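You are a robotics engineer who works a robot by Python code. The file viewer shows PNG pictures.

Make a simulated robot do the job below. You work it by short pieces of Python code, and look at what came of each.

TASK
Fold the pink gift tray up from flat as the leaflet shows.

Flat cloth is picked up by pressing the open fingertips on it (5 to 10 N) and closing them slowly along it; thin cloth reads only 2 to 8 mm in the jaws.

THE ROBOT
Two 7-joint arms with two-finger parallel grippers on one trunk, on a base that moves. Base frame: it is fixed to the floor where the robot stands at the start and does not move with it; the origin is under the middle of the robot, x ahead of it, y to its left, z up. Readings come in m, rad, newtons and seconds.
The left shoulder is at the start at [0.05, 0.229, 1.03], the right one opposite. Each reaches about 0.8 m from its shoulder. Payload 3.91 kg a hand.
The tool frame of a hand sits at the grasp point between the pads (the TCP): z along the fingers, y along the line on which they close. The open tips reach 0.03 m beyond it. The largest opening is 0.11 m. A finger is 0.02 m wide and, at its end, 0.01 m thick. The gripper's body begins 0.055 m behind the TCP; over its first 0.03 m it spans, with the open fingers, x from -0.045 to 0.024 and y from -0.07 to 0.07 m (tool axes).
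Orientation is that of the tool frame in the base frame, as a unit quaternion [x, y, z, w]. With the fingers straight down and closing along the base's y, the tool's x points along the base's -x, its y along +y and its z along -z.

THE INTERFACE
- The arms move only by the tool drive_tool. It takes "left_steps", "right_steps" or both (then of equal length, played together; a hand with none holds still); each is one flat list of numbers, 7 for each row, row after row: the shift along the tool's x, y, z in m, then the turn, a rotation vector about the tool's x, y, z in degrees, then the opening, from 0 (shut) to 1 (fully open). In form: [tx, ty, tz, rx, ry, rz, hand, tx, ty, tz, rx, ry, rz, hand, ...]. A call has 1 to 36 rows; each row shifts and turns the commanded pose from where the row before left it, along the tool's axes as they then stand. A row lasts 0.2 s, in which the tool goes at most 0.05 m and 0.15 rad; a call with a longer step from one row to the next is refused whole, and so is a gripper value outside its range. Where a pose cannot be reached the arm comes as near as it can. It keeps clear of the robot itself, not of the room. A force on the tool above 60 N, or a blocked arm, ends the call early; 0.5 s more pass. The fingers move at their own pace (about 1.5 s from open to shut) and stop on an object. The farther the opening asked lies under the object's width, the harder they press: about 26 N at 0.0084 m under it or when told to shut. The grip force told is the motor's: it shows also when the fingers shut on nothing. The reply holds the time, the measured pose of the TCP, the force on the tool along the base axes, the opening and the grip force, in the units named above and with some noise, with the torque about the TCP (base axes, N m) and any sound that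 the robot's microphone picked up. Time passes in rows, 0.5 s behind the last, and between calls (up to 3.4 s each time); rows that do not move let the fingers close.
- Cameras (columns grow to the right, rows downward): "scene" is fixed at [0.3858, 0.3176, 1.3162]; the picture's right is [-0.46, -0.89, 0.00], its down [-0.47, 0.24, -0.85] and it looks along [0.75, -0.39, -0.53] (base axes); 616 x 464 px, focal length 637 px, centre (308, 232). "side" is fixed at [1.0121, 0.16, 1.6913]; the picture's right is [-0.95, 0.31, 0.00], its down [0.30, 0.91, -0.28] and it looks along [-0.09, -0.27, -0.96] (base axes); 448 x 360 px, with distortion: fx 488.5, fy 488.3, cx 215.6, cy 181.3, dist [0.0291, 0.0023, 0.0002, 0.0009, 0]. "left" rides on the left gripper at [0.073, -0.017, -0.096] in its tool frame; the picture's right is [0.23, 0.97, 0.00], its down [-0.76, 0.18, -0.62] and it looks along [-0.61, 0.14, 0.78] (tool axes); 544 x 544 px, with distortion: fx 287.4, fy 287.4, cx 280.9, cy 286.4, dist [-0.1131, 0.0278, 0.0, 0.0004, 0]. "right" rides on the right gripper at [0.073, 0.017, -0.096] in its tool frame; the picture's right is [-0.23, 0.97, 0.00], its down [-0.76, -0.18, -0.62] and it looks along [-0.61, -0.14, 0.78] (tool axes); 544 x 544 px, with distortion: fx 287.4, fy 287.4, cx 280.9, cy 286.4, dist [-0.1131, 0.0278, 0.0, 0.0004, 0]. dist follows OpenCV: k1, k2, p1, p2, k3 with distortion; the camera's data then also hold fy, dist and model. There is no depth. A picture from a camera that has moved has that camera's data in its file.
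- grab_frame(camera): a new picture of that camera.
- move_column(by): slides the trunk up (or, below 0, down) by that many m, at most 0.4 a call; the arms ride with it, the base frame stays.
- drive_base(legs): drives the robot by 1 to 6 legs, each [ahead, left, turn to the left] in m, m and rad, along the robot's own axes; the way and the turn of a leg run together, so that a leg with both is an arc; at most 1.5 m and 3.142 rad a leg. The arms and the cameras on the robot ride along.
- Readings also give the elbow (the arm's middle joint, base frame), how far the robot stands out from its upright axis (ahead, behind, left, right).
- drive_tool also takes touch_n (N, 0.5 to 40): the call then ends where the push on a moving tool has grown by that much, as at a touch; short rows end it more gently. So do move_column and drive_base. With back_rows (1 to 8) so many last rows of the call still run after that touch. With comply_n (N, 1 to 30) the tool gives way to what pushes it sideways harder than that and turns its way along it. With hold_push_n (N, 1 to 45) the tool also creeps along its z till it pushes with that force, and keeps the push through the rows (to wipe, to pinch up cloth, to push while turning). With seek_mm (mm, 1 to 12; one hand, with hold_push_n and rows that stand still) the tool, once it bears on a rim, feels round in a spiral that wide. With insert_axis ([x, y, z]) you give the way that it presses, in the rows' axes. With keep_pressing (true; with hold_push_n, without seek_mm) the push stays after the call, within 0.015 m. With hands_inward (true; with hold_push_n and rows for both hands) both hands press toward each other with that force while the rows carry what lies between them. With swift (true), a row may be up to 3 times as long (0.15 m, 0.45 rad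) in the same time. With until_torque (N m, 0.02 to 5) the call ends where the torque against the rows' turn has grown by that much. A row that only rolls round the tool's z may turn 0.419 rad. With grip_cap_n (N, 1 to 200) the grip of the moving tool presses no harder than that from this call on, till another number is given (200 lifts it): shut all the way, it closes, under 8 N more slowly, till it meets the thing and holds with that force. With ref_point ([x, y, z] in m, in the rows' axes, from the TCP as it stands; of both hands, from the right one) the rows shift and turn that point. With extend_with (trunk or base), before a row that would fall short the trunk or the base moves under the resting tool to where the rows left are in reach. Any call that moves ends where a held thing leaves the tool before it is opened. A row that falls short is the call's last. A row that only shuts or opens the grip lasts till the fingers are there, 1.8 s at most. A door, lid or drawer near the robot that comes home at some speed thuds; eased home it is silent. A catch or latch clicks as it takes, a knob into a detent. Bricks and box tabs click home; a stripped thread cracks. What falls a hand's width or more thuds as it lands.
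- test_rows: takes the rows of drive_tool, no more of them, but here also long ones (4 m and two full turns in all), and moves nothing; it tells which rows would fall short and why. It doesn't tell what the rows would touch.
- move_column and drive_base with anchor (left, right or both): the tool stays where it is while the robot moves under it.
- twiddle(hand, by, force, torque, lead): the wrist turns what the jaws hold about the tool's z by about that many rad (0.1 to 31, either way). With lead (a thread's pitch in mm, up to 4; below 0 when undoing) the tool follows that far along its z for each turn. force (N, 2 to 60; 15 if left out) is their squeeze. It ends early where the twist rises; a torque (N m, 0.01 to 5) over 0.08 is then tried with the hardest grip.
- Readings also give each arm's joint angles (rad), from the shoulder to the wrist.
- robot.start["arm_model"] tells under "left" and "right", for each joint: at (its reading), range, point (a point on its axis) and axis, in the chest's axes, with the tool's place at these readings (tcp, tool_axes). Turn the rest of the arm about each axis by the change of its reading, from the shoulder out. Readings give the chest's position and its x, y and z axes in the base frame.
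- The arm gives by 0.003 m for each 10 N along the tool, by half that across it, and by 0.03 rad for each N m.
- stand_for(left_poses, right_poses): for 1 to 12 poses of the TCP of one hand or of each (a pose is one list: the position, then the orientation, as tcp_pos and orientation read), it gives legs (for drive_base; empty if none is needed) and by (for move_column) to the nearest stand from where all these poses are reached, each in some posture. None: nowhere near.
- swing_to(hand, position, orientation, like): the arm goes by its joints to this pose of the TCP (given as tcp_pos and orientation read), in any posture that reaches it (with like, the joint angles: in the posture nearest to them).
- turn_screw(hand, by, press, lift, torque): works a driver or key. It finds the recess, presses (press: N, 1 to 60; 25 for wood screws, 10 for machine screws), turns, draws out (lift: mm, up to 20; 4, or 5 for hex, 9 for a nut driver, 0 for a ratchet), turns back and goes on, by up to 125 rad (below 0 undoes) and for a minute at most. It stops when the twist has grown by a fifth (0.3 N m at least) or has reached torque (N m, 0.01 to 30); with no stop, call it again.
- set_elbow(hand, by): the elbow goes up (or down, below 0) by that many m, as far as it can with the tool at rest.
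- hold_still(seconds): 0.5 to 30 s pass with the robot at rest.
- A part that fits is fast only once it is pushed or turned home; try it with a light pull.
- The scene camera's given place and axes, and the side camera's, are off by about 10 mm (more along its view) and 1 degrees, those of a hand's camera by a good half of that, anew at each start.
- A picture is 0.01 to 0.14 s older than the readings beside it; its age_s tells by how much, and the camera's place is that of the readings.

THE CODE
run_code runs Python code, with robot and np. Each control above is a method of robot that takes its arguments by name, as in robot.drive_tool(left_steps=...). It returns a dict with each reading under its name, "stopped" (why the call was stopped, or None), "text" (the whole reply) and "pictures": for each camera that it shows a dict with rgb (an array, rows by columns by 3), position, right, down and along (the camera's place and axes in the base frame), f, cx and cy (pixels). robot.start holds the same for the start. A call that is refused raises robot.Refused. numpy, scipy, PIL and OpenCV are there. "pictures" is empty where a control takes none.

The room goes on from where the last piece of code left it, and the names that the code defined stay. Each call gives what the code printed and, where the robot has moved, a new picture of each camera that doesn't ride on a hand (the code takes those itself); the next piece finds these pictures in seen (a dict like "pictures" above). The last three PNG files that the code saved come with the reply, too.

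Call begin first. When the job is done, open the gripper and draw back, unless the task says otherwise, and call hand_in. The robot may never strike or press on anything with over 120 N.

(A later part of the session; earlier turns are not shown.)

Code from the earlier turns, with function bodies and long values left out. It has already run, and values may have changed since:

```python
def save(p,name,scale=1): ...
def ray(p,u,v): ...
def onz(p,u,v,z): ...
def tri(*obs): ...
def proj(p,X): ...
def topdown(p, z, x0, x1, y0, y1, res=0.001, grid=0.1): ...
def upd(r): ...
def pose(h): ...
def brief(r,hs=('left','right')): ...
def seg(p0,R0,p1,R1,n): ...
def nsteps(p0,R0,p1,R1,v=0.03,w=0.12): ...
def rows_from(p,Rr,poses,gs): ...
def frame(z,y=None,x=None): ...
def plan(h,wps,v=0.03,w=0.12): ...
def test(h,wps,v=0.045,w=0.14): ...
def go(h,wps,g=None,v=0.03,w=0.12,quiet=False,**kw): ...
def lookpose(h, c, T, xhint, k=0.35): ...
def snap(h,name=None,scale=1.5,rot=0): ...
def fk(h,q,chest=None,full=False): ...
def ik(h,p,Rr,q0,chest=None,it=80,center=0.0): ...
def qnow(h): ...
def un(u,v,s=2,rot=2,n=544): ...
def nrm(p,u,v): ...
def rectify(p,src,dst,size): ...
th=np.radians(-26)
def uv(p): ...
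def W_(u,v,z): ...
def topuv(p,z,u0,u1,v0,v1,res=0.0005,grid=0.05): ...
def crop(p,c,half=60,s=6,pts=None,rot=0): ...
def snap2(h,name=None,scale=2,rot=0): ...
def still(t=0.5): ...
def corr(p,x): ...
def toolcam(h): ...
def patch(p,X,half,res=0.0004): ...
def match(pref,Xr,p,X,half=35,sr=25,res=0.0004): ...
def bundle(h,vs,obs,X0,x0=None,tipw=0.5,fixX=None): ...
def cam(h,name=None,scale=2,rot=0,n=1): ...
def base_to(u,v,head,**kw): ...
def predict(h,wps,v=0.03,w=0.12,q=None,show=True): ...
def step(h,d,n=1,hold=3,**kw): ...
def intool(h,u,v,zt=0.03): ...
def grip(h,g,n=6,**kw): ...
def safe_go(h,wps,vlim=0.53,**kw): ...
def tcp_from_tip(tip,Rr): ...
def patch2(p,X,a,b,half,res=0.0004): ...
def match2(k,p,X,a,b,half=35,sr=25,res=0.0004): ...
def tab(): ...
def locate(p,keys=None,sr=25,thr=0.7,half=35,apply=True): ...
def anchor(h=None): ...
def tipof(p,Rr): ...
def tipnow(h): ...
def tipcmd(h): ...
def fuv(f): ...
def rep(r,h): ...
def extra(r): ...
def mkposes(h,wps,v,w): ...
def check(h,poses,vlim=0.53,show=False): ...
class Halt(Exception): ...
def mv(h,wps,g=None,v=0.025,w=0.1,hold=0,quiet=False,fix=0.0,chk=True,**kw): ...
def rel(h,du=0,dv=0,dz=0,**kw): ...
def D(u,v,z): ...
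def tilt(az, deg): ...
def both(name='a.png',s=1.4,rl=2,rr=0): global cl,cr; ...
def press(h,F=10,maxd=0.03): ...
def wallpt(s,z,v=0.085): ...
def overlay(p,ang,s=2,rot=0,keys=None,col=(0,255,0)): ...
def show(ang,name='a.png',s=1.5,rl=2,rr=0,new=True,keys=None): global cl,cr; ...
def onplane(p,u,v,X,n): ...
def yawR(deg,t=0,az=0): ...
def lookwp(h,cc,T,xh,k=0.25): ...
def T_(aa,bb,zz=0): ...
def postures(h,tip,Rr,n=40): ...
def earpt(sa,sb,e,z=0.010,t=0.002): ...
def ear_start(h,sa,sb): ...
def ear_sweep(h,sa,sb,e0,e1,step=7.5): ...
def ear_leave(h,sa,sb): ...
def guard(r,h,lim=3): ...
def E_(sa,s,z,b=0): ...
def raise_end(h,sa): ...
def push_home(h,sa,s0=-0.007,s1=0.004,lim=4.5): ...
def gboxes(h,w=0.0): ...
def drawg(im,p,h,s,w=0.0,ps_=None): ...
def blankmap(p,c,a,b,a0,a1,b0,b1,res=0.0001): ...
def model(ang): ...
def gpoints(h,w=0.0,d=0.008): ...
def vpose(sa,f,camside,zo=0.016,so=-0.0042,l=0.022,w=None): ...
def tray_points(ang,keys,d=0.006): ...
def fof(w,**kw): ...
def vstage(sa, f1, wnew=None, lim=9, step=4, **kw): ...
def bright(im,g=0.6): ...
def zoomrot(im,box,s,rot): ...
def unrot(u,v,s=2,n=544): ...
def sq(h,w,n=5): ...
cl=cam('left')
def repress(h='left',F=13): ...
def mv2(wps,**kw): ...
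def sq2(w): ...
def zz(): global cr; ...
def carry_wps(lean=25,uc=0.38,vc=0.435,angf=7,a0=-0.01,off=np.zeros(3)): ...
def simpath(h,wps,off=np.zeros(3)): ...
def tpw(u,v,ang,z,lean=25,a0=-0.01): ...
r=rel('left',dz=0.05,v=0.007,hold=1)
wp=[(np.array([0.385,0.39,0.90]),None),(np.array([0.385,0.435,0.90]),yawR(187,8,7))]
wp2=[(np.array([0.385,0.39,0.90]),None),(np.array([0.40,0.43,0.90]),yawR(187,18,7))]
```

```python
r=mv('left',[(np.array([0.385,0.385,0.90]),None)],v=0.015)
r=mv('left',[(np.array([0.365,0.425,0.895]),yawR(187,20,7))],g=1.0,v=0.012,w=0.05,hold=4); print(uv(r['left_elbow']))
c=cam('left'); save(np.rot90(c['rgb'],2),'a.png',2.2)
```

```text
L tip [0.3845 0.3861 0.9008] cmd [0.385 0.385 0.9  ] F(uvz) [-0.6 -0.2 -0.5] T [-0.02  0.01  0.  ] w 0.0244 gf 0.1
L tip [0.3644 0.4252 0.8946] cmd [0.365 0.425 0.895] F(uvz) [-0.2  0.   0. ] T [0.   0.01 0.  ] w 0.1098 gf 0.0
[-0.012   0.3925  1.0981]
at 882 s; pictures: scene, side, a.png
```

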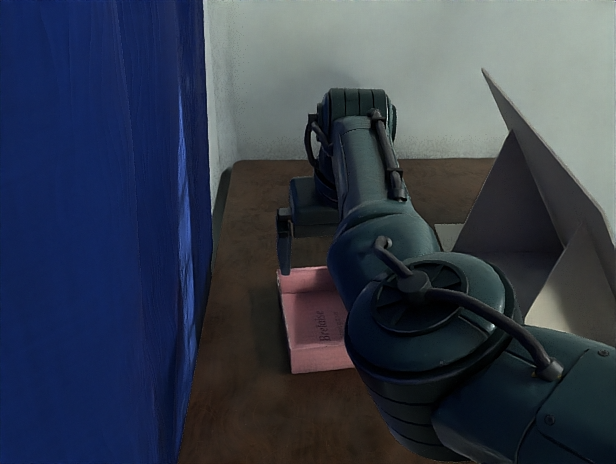

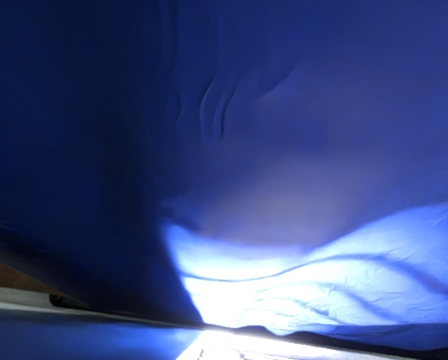

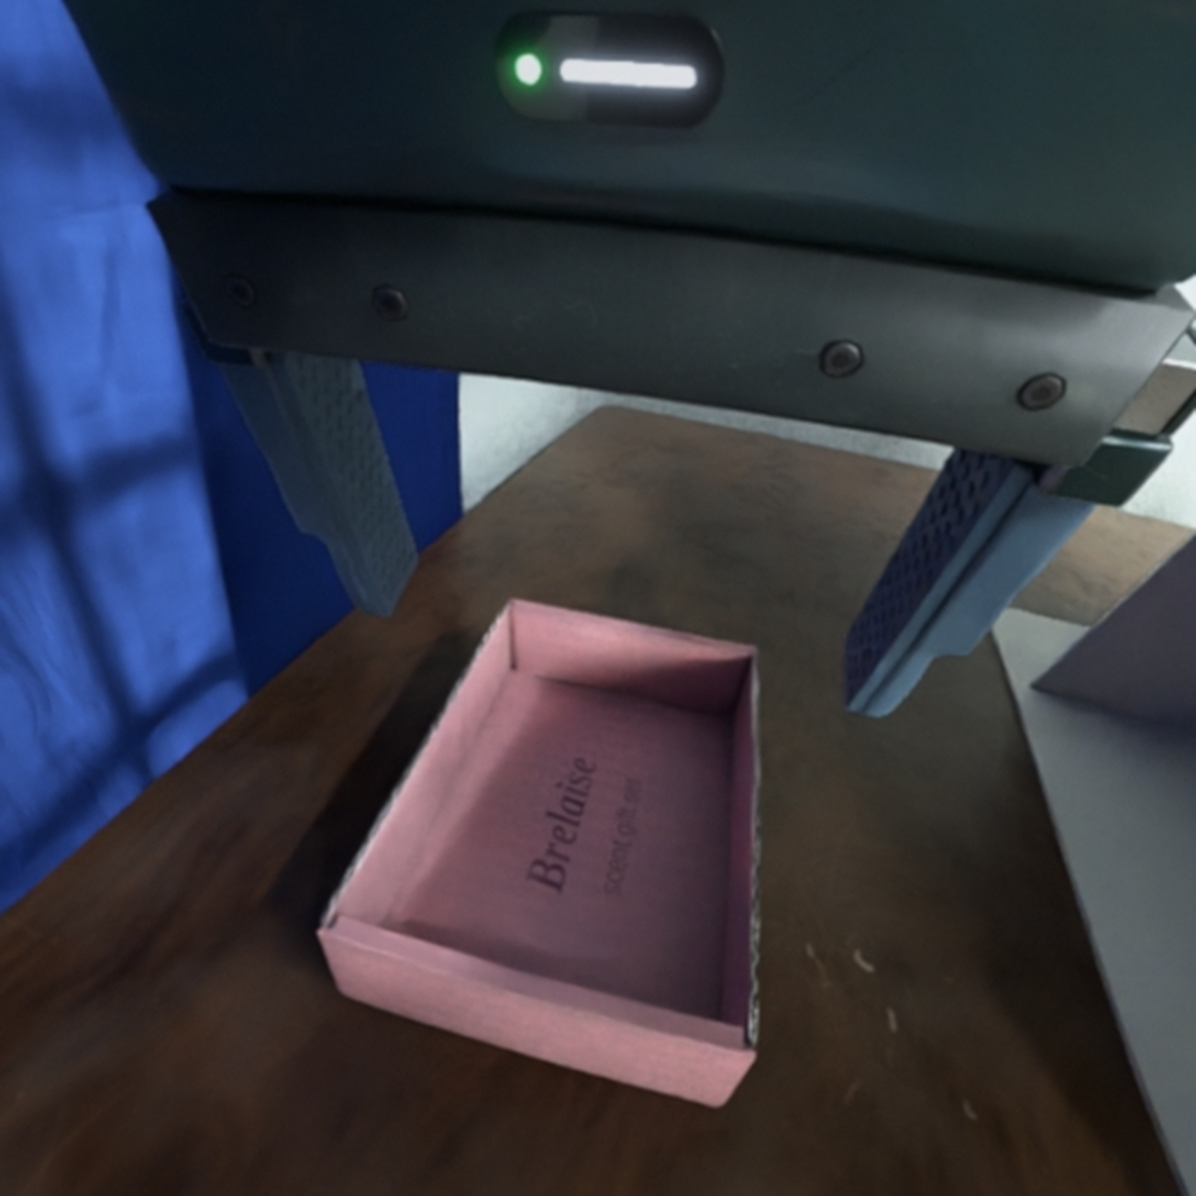

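```python
r=rel('left',dz=0.03,du=-0.02,v=0.015)
r=base_to(-0.46,-0.02,th); extra(r); anchor(); rep(r,'left')
r=mv('left',[(np.array([0.08,0.34,0.95]),yawR(180,20,0))],v=0.02,hold=1); print(uv(r['left_elbow']))
r=still(10); extra(r); rep(r,'left'); rep(r,'right')
both('a.png',1.5,rr=2)
sc=robot.grab_frame(camera='scene')['pictures']['scene']['rgb']
save(np.hstack([robot.start['pictures']['scene']['rgb'],sc]),'b.png',1.4)
save(sc[240:400,250:430],'c.png',6)
```

```text
L tip [0.3431 0.4247 0.9255] cmd [0.345 0.425 0.925] F(uvz) [ 0.2  0.7 -1. ] T [ 0.   -0.01 -0.03] w 0.1098 gf 0.1
base [-0.458  -0.0156  0.    ] -0.454 None
L tip [0.1865 0.4238 0.9256] cmd [0.1865 0.4238 0.9256] F(uvz) [-0.6 -0.8  0.4] T [-0.04  0.01  0.03] w 0.1098 gf 0.0
L tip [0.0803 0.3408 0.9505] cmd [0.08 0.34 0.95] F(uvz) [ 0.8 -0.3  0.5] T [0.01 0.   0.01] w 0.1098 gf 0.0
[-0.2554  0.472   1.0972]
L tip [0.0803 0.3411 0.9505] cmd [0.08 0.34 0.95] F(uvz) [-0.   0.1 -0. ] T [ 0.03 -0.02  0.  ] w 0.1098 gf 0.0
R tip [-0.0517 -0.1294  0.8873] cmd [-0.0513 -0.1295  0.8875] F(uvz) [-0.   0.1 -0. ] T [-0.02  0.04 -0.02] w 0.1100 gf 0.1
at 897 s; pictures: scene, side, a.png, b.png, c.png
```

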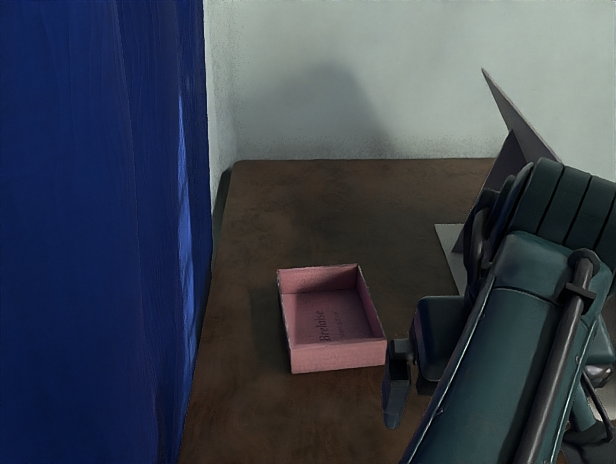

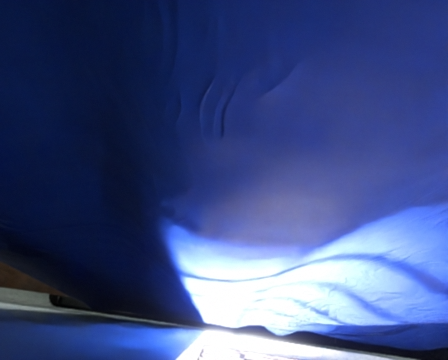

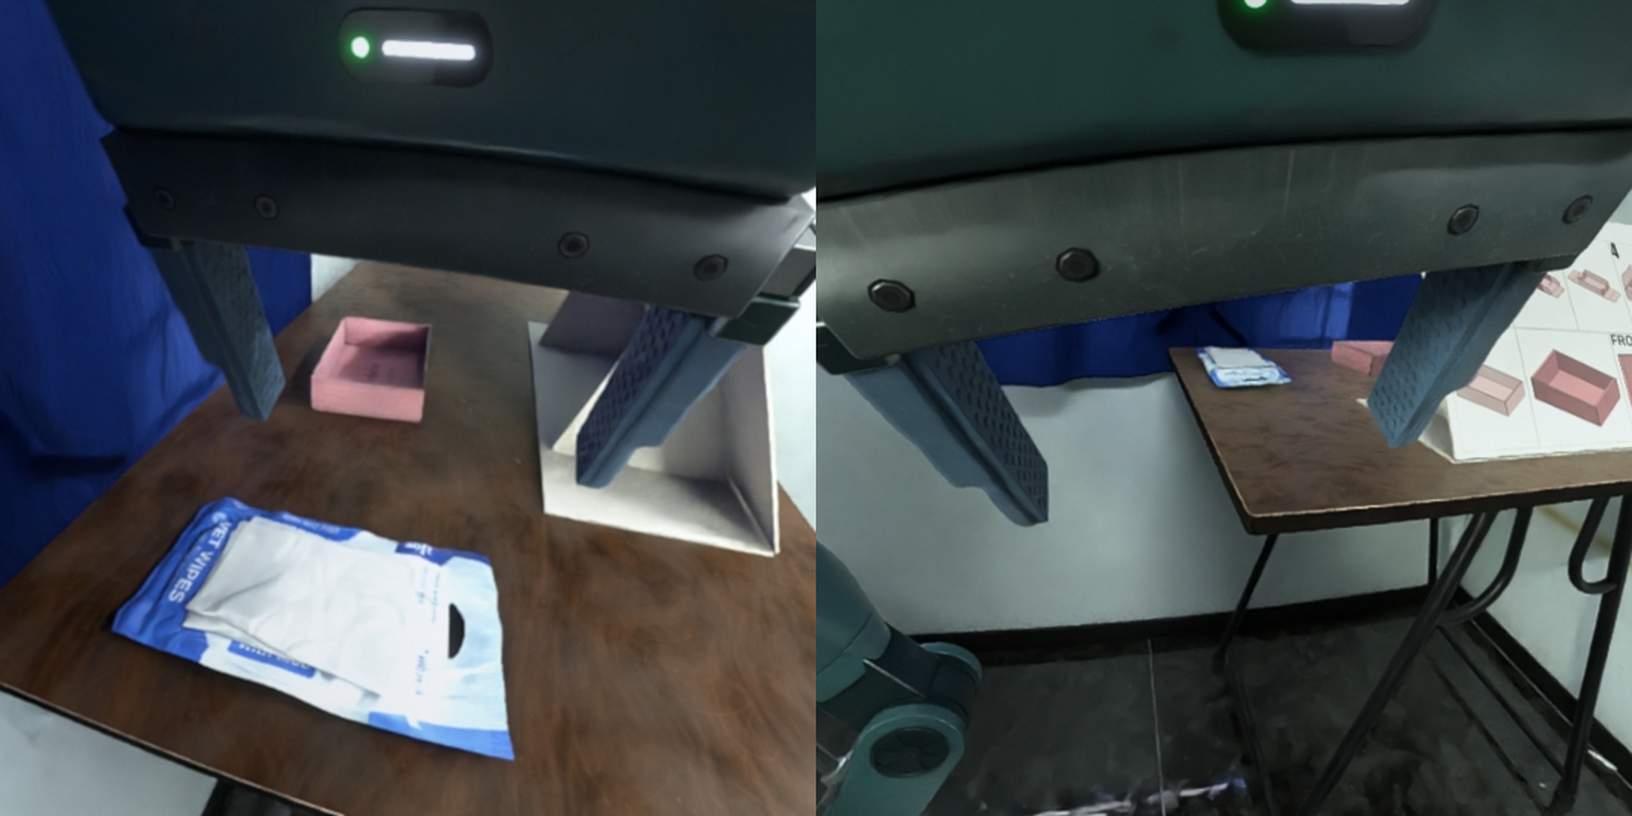

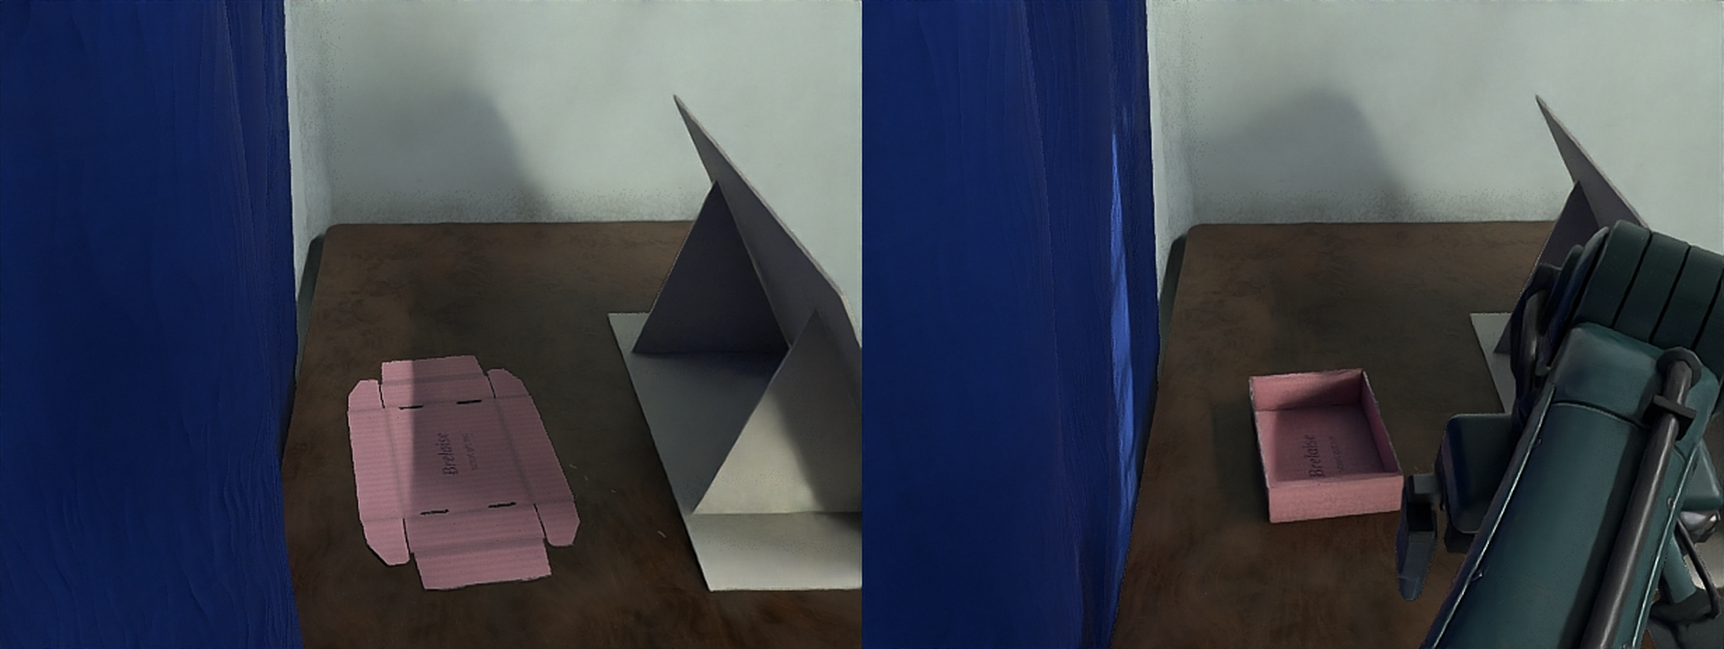

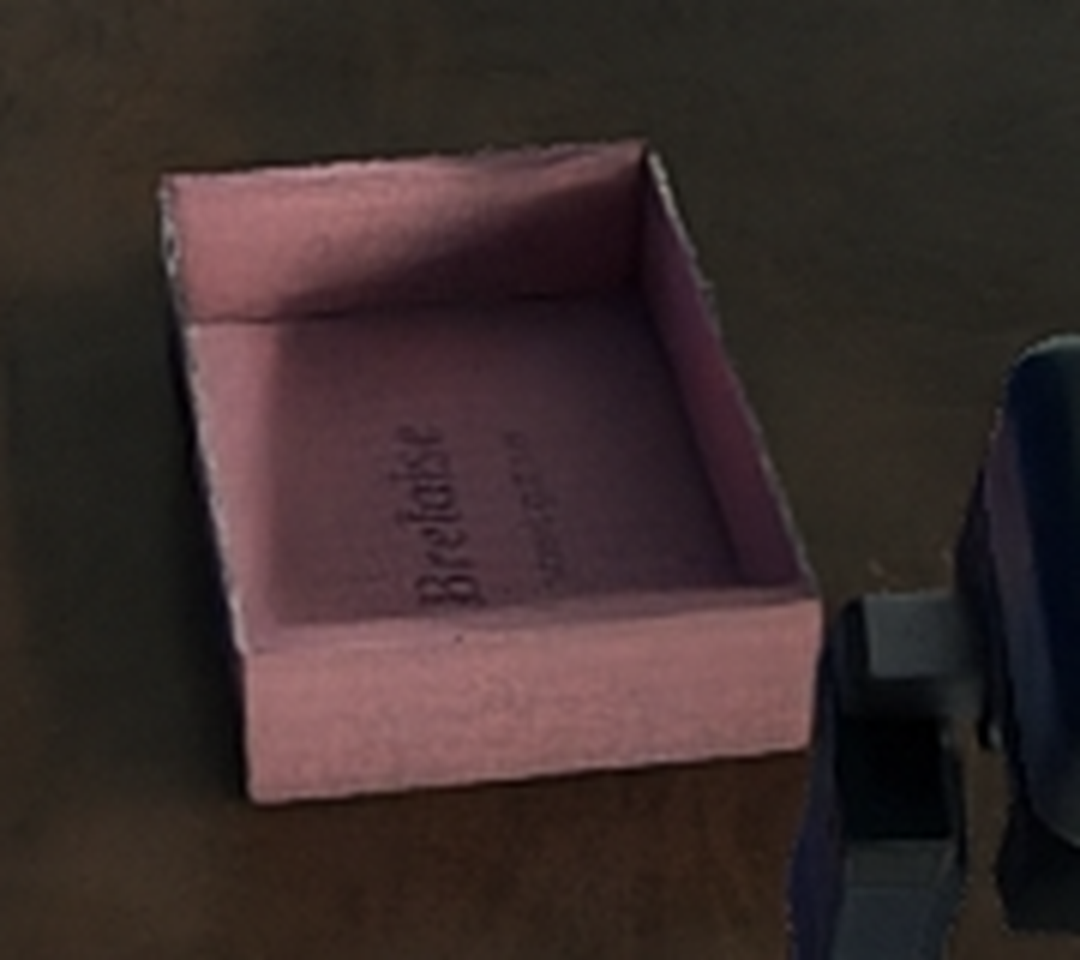

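```python
sd=robot.grab_frame(camera='side')['pictures']['side']['rgb']
P0=robot.start['pictures']; print(P0.keys())
save(np.hstack([P0['side']['rgb'],sd]),'a.png',2)
g=lambda im:(255*(im/255.)**0.55).astype(np.uint8)
save(np.hstack([g(P0['scene']['rgb'][:,:300]),g(sc[:,:300])]),'b.png',2.4)
save(np.hstack([P0['left']['rgb'],P0['right']['rgb']]),'c.png',1.5)
import os; print(sorted(os.listdir('.'))[:80])
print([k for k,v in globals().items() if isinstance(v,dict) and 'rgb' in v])
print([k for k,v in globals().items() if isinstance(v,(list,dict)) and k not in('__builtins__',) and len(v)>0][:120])
```

```text
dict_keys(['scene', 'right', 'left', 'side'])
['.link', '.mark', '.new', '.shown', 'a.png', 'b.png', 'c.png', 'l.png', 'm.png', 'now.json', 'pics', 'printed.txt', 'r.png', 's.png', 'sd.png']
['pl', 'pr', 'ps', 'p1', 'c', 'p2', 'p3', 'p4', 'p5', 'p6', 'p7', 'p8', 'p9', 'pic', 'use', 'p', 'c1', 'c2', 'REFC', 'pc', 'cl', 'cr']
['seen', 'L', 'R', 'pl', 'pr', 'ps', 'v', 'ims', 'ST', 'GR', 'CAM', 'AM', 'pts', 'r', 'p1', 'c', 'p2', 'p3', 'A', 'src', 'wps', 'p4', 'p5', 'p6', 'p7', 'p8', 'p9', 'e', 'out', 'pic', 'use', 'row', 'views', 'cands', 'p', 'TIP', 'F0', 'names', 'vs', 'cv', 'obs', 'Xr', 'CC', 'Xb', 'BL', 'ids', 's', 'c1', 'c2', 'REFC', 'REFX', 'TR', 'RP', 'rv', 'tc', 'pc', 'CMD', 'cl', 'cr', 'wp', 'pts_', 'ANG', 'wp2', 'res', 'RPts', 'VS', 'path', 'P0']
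at 897 s; pictures: a.png, b.png, c.png
```

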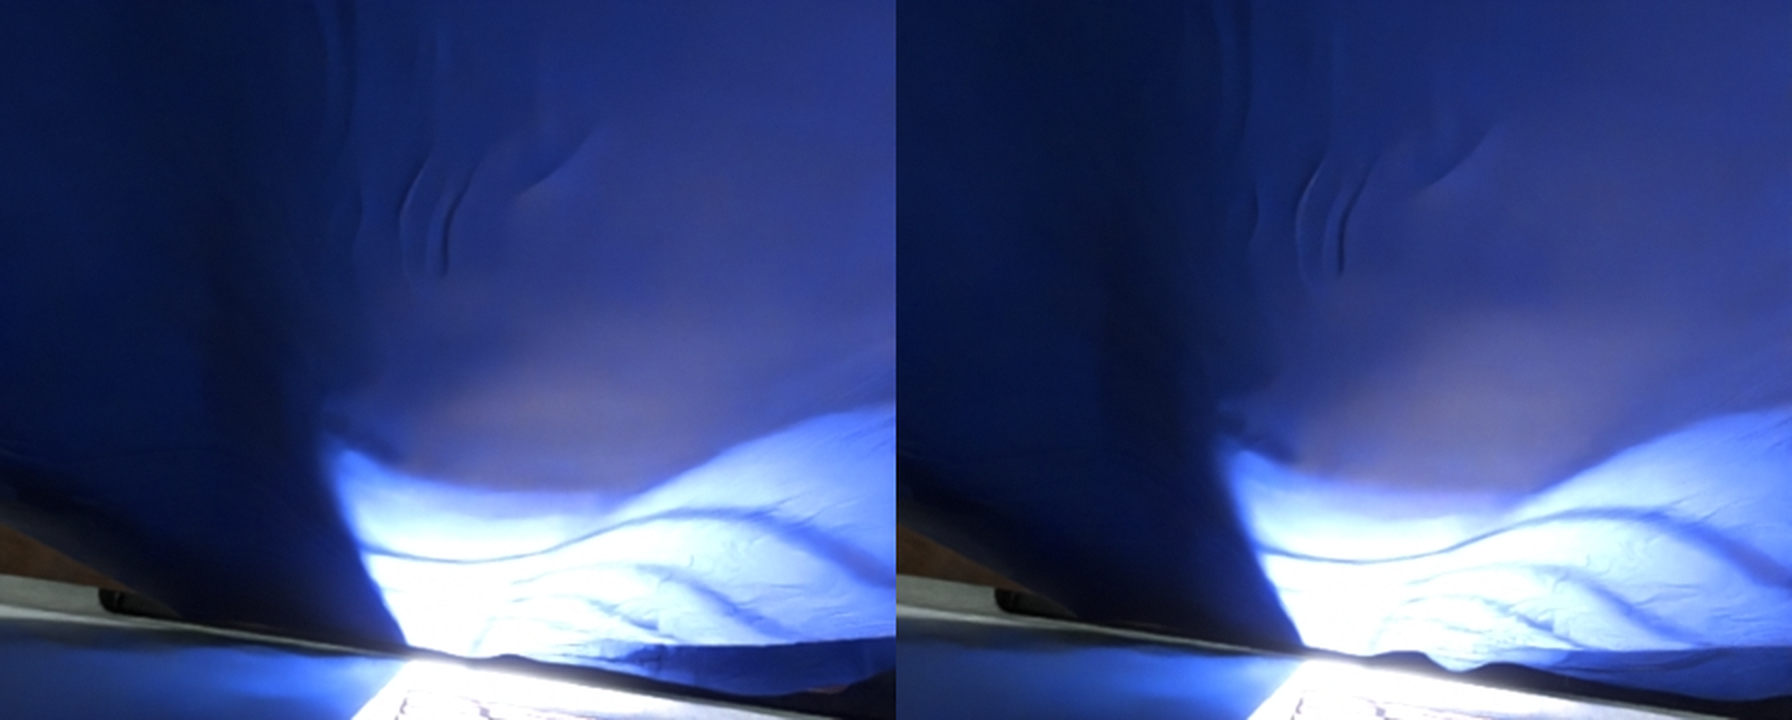

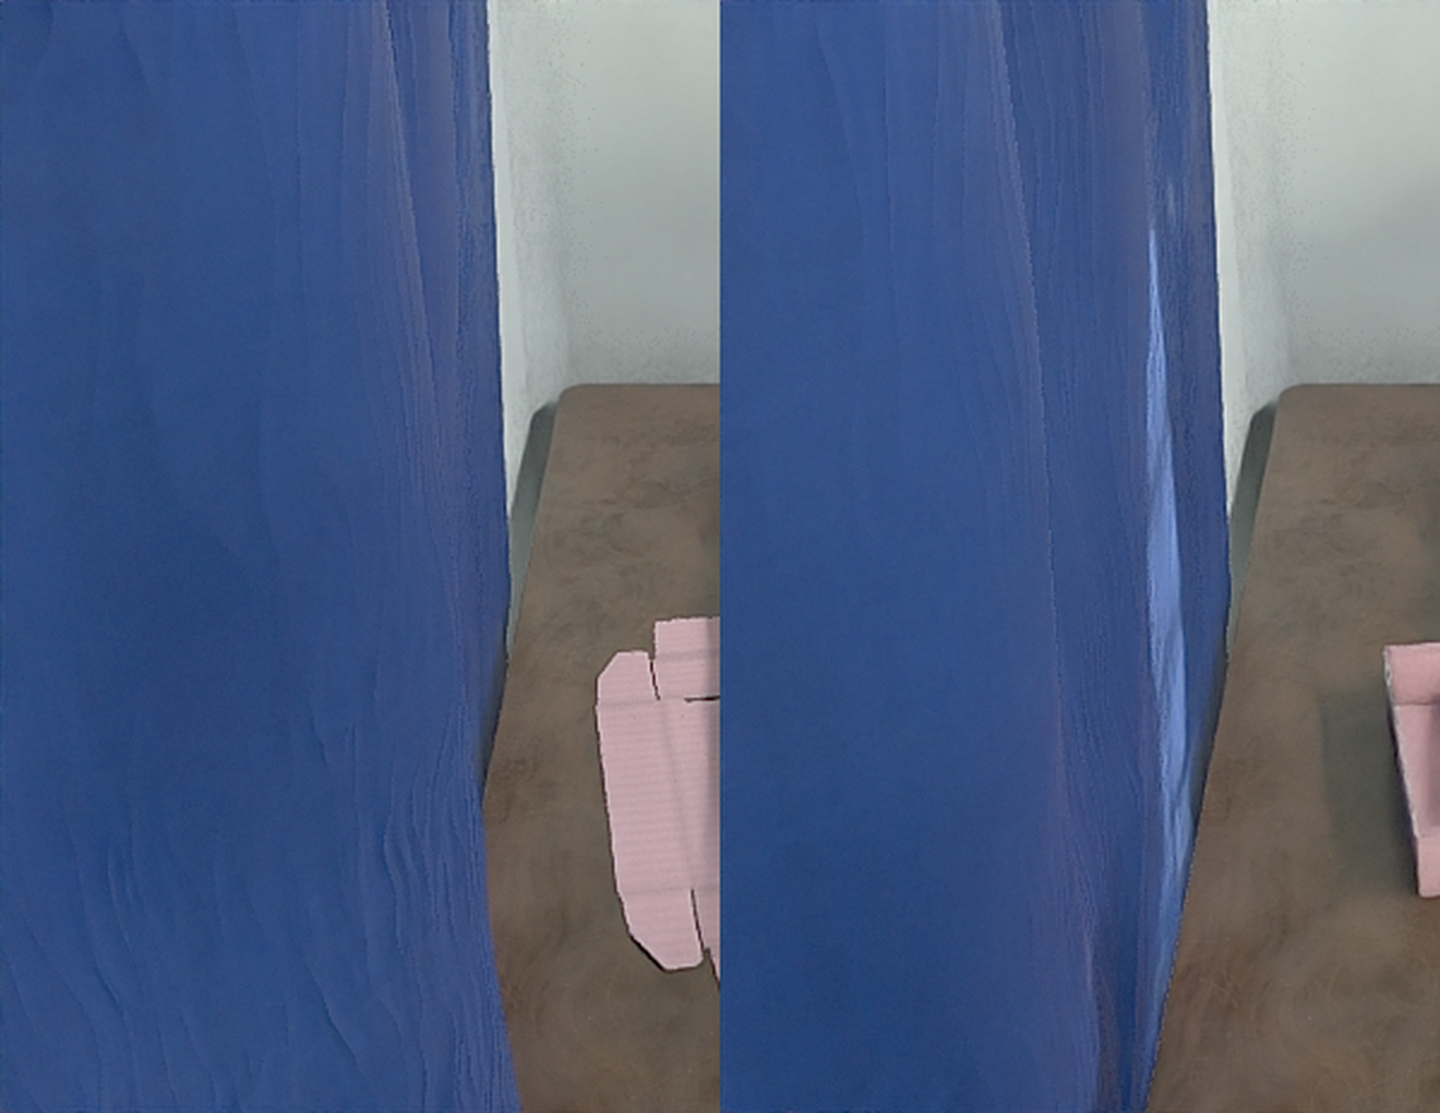

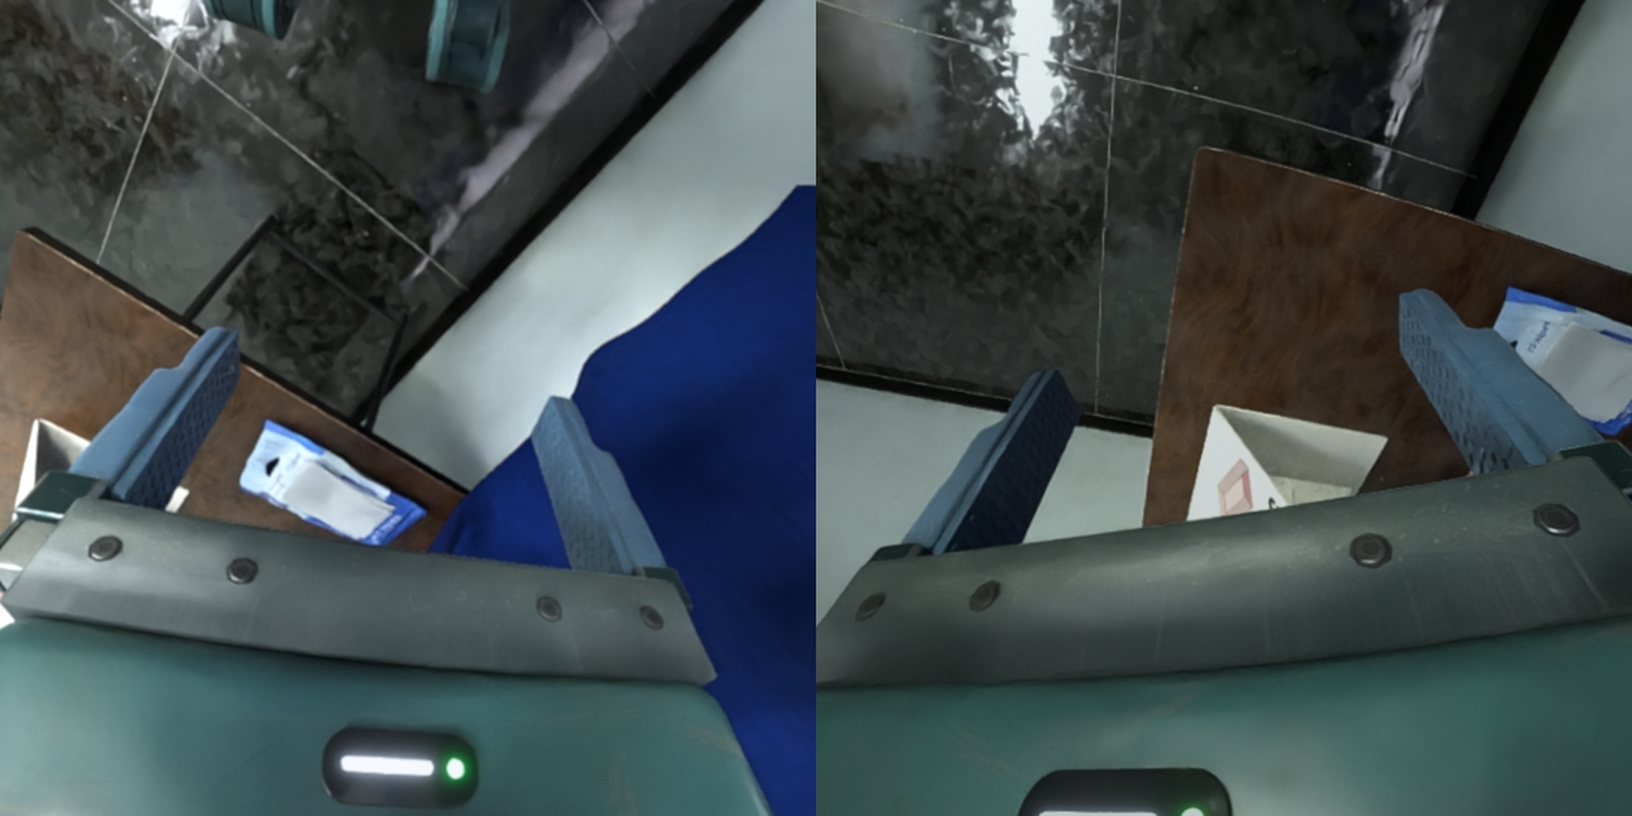

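```python
S0=P0['scene']
def ray(P,x,y):
    d=np.array(P['along'])+np.array(P['right'])*(x-P['cx'])/P['f']+np.array(P['down'])*(y-P['cy'])/P['f'];return np.array(P['position']),d
def onz(P,x,y,z):
    o,d=ray(P,x,y);return uv(o+d*(z-o[2])/d[2])
def edge(im,y):
    row=im[y,:300].astype(int);b=(row[:,2]>row[:,0]+15);return np.where(b)[0].max()
for y in (100,250,330,400,460):
    e0,e1=edge(S0['rgb'],y),edge(sc,y);print(y,e0,e1,onz(S0,e0,y,0.78).round(3),onz(S0,e1,y,0.78).round(3))
def hand_onz(P,x,y,z):
    import cv2
    K=np.array([[287.4,0,280.9],[0,287.4,286.4],[0,0,1]]);n=cv2.undistortPoints(np.array([[[x,y]]],float),K,np.array([-0.1131,0.0278,0,0.0004,0]))[0,0]
    o=np.array(P['position']);d=np.array(P['along'])+np.array(P['right'])*n[0]+np.array(P['down'])*n[1];return uv(o+d*(z-o[2])/d[2]).round(3)
print('wipes start',[hand_onz(P0['left'],x/1.5,y/1.5,0.785) for x,y in ((268,421),(240,483),(427,512))])
print('wipes now  ',[hand_onz(cl,543-x/1.5,543-y/1.5,0.785) for x,y in ((513,758),(490,558),(112,630))])
```

```text
100 207 207 [1.205 0.68  0.78 ] [1.205 0.68  0.78 ]
250 212 212 [0.558 0.602 0.78 ] [0.558 0.602 0.78 ]
330 200 197 [0.374 0.598 0.78 ] [0.374 0.601 0.78 ]
400 205 188 [0.255 0.578 0.78 ] [0.255 0.597 0.78 ]
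460 216 177 [0.174 0.558 0.78 ] [0.174 0.597 0.78 ]
wipes start [array([0.055, 0.266, 0.785]), array([0.166, 0.282, 0.785]), array([0.06 , 0.493, 0.785])]
wipes now   [array([0.042, 0.268, 0.785]), array([0.162, 0.287, 0.785]), array([0.044, 0.501, 0.785])]
at 897 s; pictures: none, as the robot has not moved
```

Request:
hand_in()

```text
Handed in.
```

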